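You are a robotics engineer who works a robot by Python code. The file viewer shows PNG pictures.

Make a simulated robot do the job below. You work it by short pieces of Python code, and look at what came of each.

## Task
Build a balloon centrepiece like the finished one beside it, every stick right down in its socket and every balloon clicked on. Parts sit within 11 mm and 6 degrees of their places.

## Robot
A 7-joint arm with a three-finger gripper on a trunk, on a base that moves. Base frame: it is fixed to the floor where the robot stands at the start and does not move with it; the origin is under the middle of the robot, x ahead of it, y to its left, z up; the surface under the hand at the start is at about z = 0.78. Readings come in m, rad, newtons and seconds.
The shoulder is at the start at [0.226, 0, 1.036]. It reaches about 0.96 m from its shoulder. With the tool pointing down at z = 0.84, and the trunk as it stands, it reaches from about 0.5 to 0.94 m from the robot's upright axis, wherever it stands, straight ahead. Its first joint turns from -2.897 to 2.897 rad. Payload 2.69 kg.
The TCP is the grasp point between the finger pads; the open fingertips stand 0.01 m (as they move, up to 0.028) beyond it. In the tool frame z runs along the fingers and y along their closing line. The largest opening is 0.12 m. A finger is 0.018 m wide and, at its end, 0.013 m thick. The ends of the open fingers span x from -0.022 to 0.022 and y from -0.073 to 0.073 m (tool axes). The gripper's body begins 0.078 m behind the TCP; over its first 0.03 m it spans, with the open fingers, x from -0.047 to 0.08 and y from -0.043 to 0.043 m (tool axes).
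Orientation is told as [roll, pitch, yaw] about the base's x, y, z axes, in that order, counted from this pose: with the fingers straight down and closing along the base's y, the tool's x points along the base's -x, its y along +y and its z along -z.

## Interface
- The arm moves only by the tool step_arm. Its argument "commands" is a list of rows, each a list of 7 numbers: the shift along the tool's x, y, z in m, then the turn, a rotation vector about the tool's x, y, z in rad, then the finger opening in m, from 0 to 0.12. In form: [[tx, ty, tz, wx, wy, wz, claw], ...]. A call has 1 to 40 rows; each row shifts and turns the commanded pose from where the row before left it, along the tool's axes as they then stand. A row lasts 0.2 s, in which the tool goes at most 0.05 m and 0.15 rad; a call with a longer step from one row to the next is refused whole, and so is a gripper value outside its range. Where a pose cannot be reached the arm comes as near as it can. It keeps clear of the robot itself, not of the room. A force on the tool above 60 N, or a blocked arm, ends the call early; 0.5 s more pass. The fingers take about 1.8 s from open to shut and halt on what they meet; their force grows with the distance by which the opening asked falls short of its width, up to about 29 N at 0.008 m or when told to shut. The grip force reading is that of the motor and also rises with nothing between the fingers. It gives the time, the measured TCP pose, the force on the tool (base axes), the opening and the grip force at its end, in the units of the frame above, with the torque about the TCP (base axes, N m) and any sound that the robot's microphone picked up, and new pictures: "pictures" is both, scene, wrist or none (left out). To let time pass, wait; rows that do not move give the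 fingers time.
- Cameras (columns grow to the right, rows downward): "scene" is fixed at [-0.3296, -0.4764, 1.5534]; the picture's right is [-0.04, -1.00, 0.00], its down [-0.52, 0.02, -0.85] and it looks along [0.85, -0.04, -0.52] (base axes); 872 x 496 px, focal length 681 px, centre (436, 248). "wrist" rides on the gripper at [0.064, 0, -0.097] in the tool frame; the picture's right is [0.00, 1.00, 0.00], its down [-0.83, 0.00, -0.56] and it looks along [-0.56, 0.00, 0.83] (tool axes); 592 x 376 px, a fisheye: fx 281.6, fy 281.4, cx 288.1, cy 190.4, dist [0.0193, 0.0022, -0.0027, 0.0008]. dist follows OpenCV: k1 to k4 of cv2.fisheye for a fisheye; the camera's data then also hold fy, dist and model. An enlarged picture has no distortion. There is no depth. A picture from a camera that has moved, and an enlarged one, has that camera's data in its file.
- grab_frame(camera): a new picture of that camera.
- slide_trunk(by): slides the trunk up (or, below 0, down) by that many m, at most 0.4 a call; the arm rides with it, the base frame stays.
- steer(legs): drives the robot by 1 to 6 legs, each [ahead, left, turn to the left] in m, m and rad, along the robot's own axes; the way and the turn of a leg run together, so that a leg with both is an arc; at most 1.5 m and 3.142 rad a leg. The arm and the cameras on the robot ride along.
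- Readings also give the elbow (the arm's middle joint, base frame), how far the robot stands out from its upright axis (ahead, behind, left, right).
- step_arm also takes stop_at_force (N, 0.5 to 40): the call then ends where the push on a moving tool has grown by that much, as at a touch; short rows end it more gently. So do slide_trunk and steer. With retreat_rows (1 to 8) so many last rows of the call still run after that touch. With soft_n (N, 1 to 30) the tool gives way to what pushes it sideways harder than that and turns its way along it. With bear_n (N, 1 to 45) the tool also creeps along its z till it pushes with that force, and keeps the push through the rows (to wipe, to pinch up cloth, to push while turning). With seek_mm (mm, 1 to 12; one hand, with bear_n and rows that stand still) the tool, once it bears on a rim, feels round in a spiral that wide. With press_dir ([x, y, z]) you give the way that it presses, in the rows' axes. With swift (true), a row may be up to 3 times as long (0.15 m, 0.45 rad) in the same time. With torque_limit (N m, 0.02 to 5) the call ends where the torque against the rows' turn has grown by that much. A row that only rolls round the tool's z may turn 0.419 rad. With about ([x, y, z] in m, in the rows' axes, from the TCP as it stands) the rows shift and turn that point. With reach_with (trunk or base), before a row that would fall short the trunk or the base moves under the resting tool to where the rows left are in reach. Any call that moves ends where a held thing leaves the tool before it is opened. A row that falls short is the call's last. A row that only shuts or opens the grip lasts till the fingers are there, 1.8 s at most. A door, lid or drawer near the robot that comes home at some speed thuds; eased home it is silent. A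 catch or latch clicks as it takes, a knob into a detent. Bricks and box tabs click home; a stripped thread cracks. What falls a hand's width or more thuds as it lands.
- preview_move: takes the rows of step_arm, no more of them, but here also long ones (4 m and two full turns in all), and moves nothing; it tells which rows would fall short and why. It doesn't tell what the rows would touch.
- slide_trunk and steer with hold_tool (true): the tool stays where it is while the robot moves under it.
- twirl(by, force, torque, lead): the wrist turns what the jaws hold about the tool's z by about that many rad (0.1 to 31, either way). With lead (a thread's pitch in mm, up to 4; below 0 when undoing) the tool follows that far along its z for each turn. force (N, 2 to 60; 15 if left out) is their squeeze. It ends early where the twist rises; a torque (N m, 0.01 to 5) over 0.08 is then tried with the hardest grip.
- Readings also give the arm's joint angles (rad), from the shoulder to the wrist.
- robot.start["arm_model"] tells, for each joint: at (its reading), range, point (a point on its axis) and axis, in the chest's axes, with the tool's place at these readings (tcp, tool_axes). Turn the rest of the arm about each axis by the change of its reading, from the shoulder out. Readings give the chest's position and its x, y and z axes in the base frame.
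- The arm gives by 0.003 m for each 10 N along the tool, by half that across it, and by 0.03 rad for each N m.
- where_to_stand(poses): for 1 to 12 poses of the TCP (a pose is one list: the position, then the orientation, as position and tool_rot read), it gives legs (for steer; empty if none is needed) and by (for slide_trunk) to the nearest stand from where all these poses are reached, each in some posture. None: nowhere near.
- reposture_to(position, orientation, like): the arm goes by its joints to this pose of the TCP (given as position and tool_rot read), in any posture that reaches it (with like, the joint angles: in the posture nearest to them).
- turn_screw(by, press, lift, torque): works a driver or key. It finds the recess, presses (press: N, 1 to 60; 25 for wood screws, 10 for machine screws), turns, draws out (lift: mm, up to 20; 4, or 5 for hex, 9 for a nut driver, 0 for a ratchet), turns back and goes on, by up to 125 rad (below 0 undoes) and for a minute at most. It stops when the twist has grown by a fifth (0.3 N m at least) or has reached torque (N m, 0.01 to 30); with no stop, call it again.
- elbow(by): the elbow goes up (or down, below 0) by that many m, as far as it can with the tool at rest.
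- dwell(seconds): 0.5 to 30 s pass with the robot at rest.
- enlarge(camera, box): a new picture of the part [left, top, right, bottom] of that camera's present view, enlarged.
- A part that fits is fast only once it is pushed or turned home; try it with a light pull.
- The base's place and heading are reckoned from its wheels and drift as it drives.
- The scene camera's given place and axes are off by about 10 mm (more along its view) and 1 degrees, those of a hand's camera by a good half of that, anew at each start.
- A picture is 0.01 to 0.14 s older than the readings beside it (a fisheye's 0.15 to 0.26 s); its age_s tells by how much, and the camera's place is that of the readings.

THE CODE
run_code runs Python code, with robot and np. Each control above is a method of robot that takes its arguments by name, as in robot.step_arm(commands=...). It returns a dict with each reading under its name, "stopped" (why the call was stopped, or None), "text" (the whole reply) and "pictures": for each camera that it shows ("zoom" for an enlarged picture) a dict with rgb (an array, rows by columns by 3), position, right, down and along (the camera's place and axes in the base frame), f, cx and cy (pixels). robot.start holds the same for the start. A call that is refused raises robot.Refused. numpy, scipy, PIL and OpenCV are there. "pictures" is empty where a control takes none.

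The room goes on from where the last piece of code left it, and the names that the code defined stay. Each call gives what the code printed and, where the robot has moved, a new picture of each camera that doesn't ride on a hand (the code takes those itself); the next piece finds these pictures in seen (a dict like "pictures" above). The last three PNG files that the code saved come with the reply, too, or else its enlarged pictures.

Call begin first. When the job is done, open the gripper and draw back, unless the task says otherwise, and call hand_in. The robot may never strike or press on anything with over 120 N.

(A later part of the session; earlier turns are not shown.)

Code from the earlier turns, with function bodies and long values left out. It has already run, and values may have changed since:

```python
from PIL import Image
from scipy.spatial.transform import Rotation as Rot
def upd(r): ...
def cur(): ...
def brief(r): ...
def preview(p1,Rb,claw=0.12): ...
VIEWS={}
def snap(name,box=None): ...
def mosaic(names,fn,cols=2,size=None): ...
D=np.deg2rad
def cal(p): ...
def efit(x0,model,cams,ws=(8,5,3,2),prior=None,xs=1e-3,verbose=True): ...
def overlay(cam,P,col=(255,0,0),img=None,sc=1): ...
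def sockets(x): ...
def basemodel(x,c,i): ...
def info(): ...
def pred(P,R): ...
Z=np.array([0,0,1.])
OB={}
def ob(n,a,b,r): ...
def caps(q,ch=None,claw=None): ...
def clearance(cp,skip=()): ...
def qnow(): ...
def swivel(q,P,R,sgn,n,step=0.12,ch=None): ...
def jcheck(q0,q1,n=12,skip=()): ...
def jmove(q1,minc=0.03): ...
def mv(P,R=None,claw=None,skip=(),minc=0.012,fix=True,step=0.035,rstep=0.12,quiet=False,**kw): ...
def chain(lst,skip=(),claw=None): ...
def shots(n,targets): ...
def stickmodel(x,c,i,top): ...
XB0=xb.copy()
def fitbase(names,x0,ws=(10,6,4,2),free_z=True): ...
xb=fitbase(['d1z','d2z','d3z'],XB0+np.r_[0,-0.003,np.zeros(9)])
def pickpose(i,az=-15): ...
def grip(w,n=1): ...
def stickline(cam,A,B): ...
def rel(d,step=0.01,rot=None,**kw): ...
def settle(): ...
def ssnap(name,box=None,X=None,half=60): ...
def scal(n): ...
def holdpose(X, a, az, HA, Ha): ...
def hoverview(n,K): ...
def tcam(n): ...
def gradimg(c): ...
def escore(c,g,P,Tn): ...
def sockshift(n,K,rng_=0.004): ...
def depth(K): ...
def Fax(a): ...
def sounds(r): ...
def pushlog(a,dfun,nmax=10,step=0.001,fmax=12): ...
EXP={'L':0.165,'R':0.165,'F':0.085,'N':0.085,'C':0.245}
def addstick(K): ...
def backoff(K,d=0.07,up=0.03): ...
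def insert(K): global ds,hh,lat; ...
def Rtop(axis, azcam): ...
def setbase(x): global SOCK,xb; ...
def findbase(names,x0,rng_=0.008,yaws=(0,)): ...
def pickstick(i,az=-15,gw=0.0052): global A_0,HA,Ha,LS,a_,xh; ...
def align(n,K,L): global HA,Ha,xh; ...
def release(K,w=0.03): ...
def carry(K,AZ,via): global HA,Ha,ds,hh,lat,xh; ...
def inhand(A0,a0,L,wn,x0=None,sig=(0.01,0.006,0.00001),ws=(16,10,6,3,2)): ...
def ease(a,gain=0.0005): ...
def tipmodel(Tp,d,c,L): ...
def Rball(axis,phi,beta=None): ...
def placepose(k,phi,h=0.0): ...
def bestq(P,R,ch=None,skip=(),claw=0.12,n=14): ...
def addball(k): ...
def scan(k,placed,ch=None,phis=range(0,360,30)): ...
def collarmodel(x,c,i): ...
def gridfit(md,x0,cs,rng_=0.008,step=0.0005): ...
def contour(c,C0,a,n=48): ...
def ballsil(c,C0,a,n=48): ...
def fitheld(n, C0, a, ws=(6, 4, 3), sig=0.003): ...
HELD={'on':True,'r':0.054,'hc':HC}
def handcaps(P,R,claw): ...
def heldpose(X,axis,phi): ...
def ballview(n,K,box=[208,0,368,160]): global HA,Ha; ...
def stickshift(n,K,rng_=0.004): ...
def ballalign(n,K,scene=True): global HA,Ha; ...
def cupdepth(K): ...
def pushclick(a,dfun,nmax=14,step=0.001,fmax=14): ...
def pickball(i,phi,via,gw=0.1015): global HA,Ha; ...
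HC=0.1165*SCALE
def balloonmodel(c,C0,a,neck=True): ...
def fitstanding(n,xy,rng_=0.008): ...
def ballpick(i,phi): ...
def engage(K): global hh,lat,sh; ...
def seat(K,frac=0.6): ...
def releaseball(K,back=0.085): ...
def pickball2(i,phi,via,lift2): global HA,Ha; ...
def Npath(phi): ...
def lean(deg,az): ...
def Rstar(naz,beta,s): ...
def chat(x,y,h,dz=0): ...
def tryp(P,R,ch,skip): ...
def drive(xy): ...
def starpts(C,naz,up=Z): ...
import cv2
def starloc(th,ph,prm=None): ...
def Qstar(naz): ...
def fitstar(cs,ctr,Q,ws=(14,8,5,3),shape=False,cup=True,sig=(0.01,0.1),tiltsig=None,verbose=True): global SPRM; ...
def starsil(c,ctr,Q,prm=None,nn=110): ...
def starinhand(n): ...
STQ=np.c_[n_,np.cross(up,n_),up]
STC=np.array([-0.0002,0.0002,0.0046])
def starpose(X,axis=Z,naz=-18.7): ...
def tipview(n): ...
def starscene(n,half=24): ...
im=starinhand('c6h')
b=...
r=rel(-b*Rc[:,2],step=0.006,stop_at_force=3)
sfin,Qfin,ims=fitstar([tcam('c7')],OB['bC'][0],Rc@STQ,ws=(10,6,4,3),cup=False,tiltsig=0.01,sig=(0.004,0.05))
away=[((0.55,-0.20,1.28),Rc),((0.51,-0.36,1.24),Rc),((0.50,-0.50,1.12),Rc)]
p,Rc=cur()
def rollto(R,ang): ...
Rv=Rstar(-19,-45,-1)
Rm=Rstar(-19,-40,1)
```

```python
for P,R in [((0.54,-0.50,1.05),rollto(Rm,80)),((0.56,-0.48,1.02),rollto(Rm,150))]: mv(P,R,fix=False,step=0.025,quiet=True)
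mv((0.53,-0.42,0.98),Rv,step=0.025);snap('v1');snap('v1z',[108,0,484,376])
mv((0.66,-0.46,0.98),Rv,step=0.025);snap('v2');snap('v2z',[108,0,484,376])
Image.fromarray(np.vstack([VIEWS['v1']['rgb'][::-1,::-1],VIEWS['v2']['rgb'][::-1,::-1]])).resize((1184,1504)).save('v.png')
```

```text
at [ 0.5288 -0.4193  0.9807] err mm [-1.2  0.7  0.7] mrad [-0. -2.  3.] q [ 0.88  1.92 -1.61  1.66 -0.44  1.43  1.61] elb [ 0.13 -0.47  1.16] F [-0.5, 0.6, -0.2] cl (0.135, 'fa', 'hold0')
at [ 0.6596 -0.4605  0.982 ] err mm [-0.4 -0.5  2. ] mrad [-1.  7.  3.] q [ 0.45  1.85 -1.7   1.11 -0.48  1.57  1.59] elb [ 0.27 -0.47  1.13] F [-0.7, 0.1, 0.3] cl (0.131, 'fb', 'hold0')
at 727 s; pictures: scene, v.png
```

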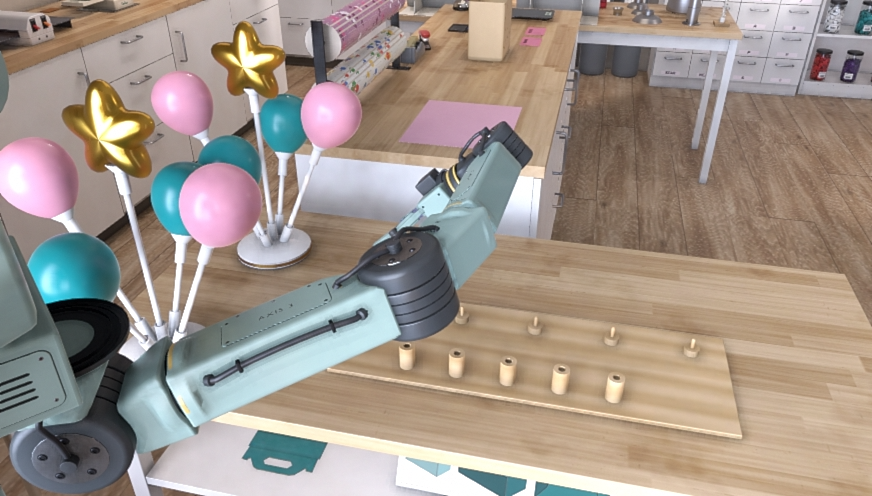

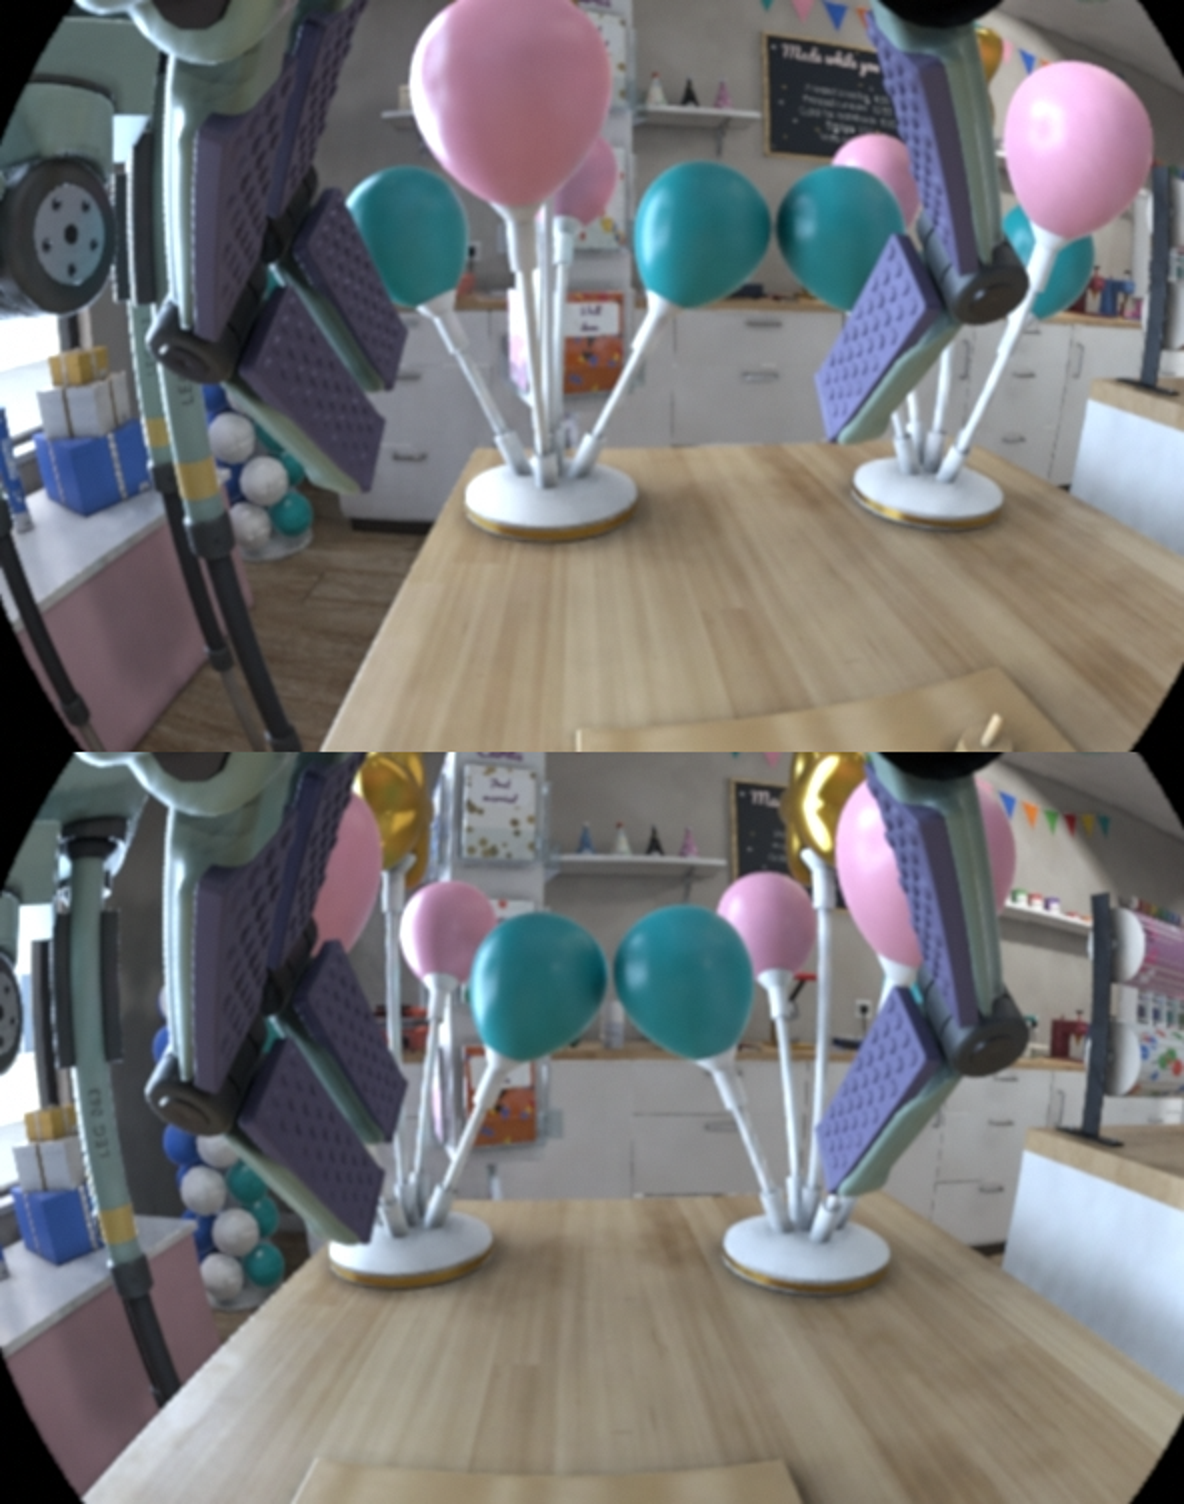

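```python
ssnap('finS',box=[0,10,440,260])
cs=[cal('v1z'),cal('v2z')]
xme=fitbase(cs,xb,ws=(6,4,3,2),free_z=False);print('mine',xme[:4],np.rad2deg(xme[3]),'moved from start mm',np.linalg.norm(xme[:2]-XB0[:2])*1000)
x0=xb.copy();x0[:2]=[0.952,-0.177];x0[3]=D(-15.5)
xmo=fitbase(cs,x0,ws=(6,4,3,2),free_z=False);print('model',xmo[:4],np.rad2deg(xmo[3]))
allc=cs+[cal('c7'),scal('finS')];ims=[c['rgb'].copy() for c in allc]
def fitball(C,A,cams):
    ctr=C+HC*A
    for w in (10,6,4,3):
        ms=[ballsil(c,ctr-HC*A,A) for c in cams]
        x=efit(np.zeros(3),lambda x,c,i:(ms[i][0]+x,ms[i][1]),cams,ws=(w,),prior=lambda x:x/0.01,verbose=False);ctr=ctr+x
    return ctr
for nm,x,sel in (('mine',xme,{'F':[0,1,2,3],'N':[0,2,3],'L':[1,2,3],'R':[0,2,3]}),('model',xmo,{'N':[0,1,3],'L':[1,3],'R':[0,3]})):
    for k,ii in sel.items():
        M_,a_=sockets(x)[k];C=M_+(EXP[k]-0.02)*a_;ctr=fitball(C,a_,[allc[i] for i in ii]);e=ctr-(C+HC*a_)
        print(nm,k,'centre',np.round(ctr,4),'along %.1f lateral %.1f'%(e@a_*1000,np.linalg.norm(e-a_*(e@a_))*1000),np.round(e*1000,1))
        for i in ii: ims[i]=overlay(allc[i],ballsil(allc[i],ctr-HC*a_,a_)[0],img=ims[i])
    for i in (0,1): ims[i]=overlay(allc[i],basemodel(x,allc[i],0)[0][::3],(0,160,0),img=ims[i])
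mosaic([np.ascontiguousarray(ims[0][::-1,::-1]),np.ascontiguousarray(ims[1][::-1,::-1]),ims[2],ims[3][:,:592]],'m.png',cols=2)
```

```text
fit median px 0.54
mine [ 0.5976 -0.0513  0.85   -0.3644] -20.880781039395785 moved from start mm 37.69720636290969
  fit median px 0.51
model [ 0.9485 -0.1802  0.85   -0.2813] -16.119164224110115
mine F centre [ 0.71   -0.0926  1.0085] along -2.7 lateral 5.8 [ 4.3  0.  -4.8]
mine N centre [ 0.4842 -0.0085  1.0268] along 14.5 lateral 0.7 [-5.2  1.6 13.5]
mine L centre [0.6531 0.0827 1.099 ] along 9.7 lateral 9.1 [ 2.6 -4.7 12.2]
mine R centre [ 0.5446 -0.1934  1.0881] along 2.4 lateral 2.5 [-0.1 -3.3  1.3]
model N centre [ 0.8363 -0.1527  1.0178] along 4.0 lateral 5.3 [-0.9 -4.7  4.5]
model L centre [ 0.9867 -0.0494  1.0896] along -2.4 lateral 12.4 [ -3.  -11.9   2.8]
model R centre [ 0.9063 -0.3237  1.0917] along 4.9 lateral 1.2 [-0.9 -0.8  4.9]
at 727 s; pictures: m.png
```

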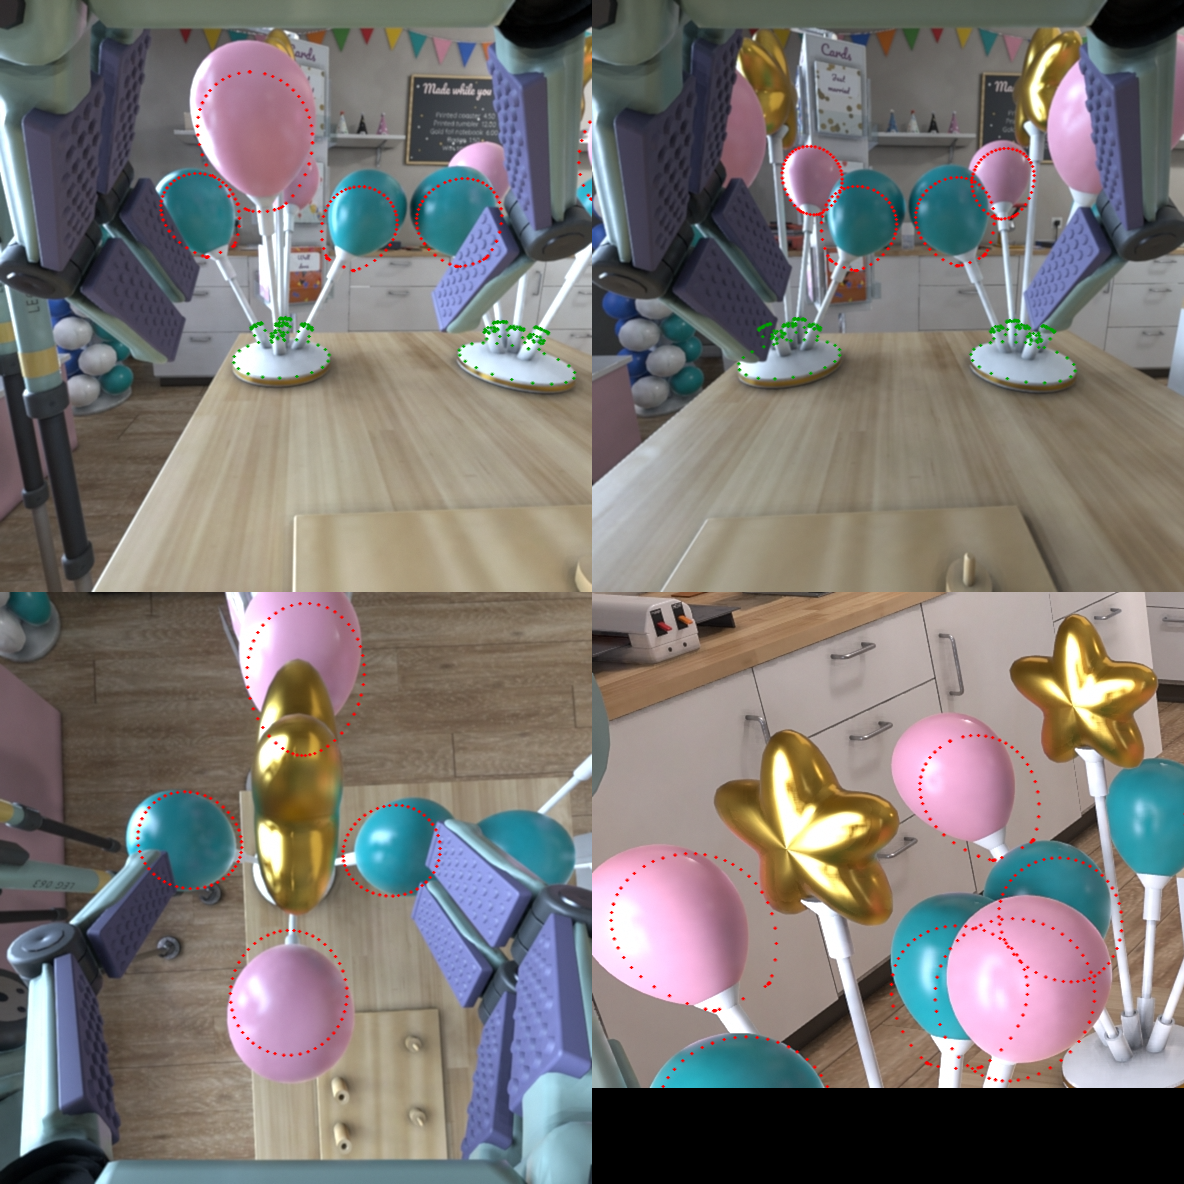

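```python
ims=[c['rgb'].copy() for c in allc];RES={}
for nm,x,sel in (('mine',xme,{'F':[0,1,2,3],'N':[0,2,3],'L':[1,2,3],'R':[0,2,3]}),('model',xmo,{'N':[0,1,3],'L':[1,3],'R':[0,3]})):
    for k,ii in sel.items():
        M_,a_=sockets(x)[k];C=M_+EXP[k]*a_;ctr=fitball(C+(0.003*np.r_[a_[:2],0]/0.4 if nm=='mine' else 0),a_,[allc[i] for i in ii]);e=ctr-(C+HC*a_);RES[nm,k]=ctr
        print(nm,k,'centre',np.round(ctr,4),'along %.1f lateral %.1f'%(e@a_*1000,np.linalg.norm(e-a_*(e@a_))*1000),np.round(e*1000,1))
        for i in ii: ims[i]=overlay(allc[i],ballsil(allc[i],ctr-HC*a_,a_)[0],img=ims[i])
RES['mine','F']
print('yaw from balloons: N-F %.1f, R-L %.1f'%(np.rad2deg(np.arctan2(*(RES['mine','F']-RES['mine','N'])[1::-1])),np.rad2deg(np.arctan2(*(RES['mine','L']-RES['mine','R'])[1::-1]))-90),'model R-L %.1f'%(np.rad2deg(np.arctan2(*(RES['model','L']-RES['model','R'])[1::-1]))-90))
s1,Q1,i1=fitstar([allc[2],allc[3]],sfin,Qfin,ws=(6,4,3),cup=[0,1])
s2,Q2,i2=fitstar([allc[1],allc[3]],np.r_[xmo[:2],1.188],Qstar(-15.5),ws=(8,6,4,3),cup=[1,1],tiltsig=0.002)
print('star offsets from base',np.round((s1-np.r_[xme[:2],1.188])*1000,1),np.round((s2-np.r_[xmo[:2],1.188])*1000,1))
mosaic([np.ascontiguousarray(ims[0][::-1,::-1]),np.ascontiguousarray(ims[1][::-1,::-1]),ims[2],ims[3][:,:592]],'m.png',cols=2)
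```

```text
mine F centre [ 0.7206 -0.0954  1.0317] along 2.9 lateral 6.6 [7.2 0.1 0.2]
mine N centre [ 0.4767 -0.0071  1.0344] along 4.6 lateral 3.6 [-5.1  0.1  2.9]
mine L centre [0.6533 0.104  1.1048] along 3.1 lateral 8.4 [-0.2  9.  -0.3]
mine R centre [ 0.5416 -0.206   1.1064] along 4.4 lateral 7.1 [-0.1 -8.3  1.3]
model N centre [ 0.8296 -0.1445  1.0354] along 3.6 lateral 1.9 [0.2 1.2 3.9]
model L centre [ 0.9934 -0.0255  1.1103] along 6.6 lateral 1.9 [1.5 4.2 5.2]
model R centre [ 0.8823 -0.3332  1.1185] along 15.8 lateral 21.2 [-22.7  -2.5  13.5]
yaw from balloons: N-F -19.9, R-L -19.8 model R-L -19.9
  fit median px 0.44
  ctr [ 0.5982 -0.0517  1.1916] cup [ 0.5976 -0.0516  1.0979] naz -18.5 up [ 0.006 -0.002  1.   ] [0.0613 0.0154 0.0276 0.8748 0.0002 0.0937]
  fit median px 0.38
  ctr [ 0.9515 -0.1776  1.1921] cup [ 0.9514 -0.1773  1.0984] naz -14.9 up [ 0.    -0.003  1.   ] [0.0613 0.0154 0.0276 0.8748 0.0002 0.0937]
star offsets from base [ 0.6 -0.4  3.6] [3.  2.6 4.1]
at 727 s; pictures: m.png
```

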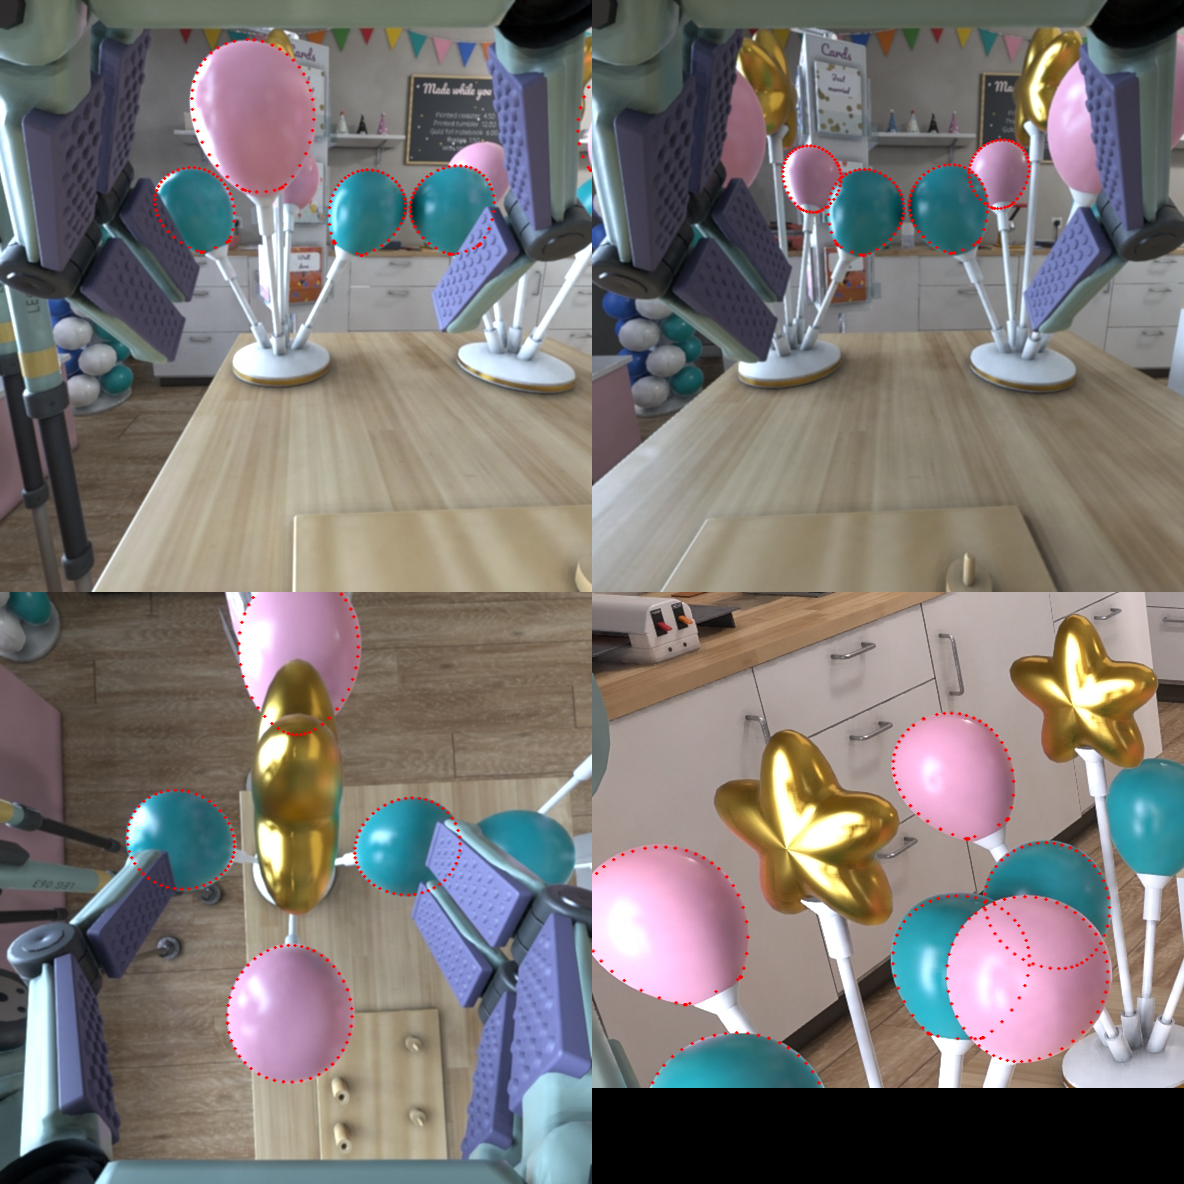

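```python
grip(0.12,2)
mv((0.52,-0.55,1.04),Rv,fix=False,step=0.025)
a0=ssnap('endA',box=[0,10,440,260])['rgb'].astype(int)
r=upd(robot.dwell(seconds=5));print(sounds(r),r['opening'],r['force'])
a1=ssnap('endB',box=[0,10,440,260])['rgb'].astype(int)
cs_=[scal('endB')]
s3,Q3,i3=fitstar(cs_,s1,Q1,ws=(4,3),sig=(0.001,0.02))
print('mean picture change',np.abs(cv2.GaussianBlur(a1.astype(np.float32),(0,0),2)-cv2.GaussianBlur(a0.astype(np.float32),(0,0),2)).mean(),clearance(caps(qnow())))
Image.fromarray(a1.astype(np.uint8)).save('m.png')
```

```text
opening 0.1196 grip 0.2 F [-0.3, 0.4, -1.6] None
at [ 0.5178 -0.5499  1.0397] err mm [-2.2  0.1 -0.3] mrad [ 1.  3. -3.] q [ 0.7   1.91 -1.63  1.05 -0.46  1.84  1.46] elb [ 0.19 -0.48  1.16] F [-0.4, 0.3, 0.0] cl (0.198, 'fb', 'hold1')
[] 0.1196 [0.2, -0.3, 0.0]
  fit median px 0.31
  ctr [ 0.5979 -0.0518  1.1919] cup [ 0.5973 -0.0516  1.0982] naz -18.6 up [ 0.007 -0.002  1.   ] [0.0613 0.0154 0.0276 0.8748 0.0002 0.0937]
mean picture change 0.85718524 (0.198, 'fb', 'hold1')
at 735 s; pictures: scene, m.png
```

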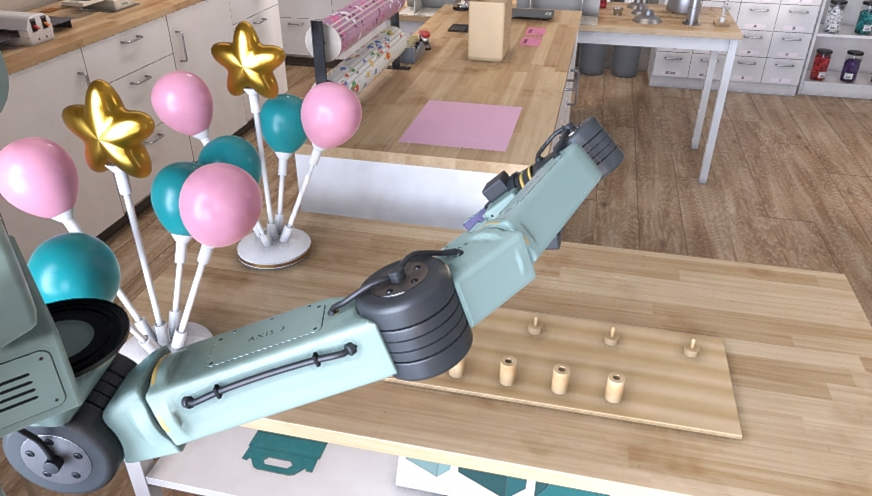

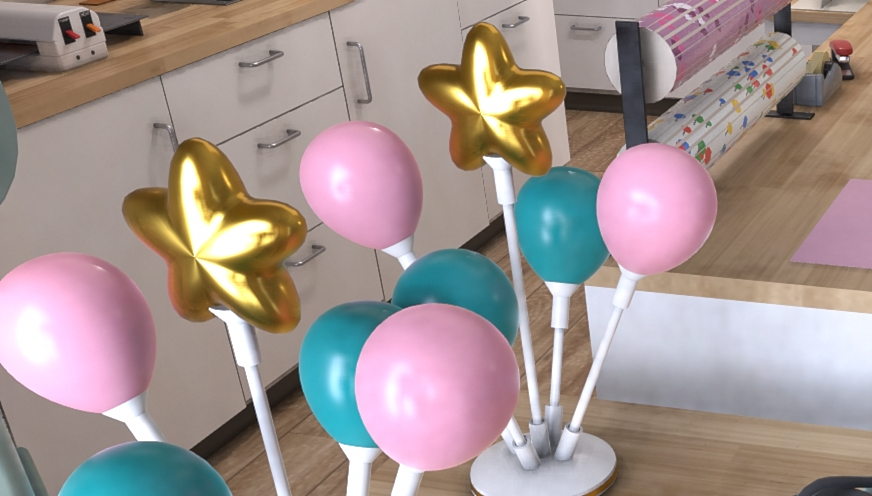

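Request:
hand_in()

```text
Handed in.
```

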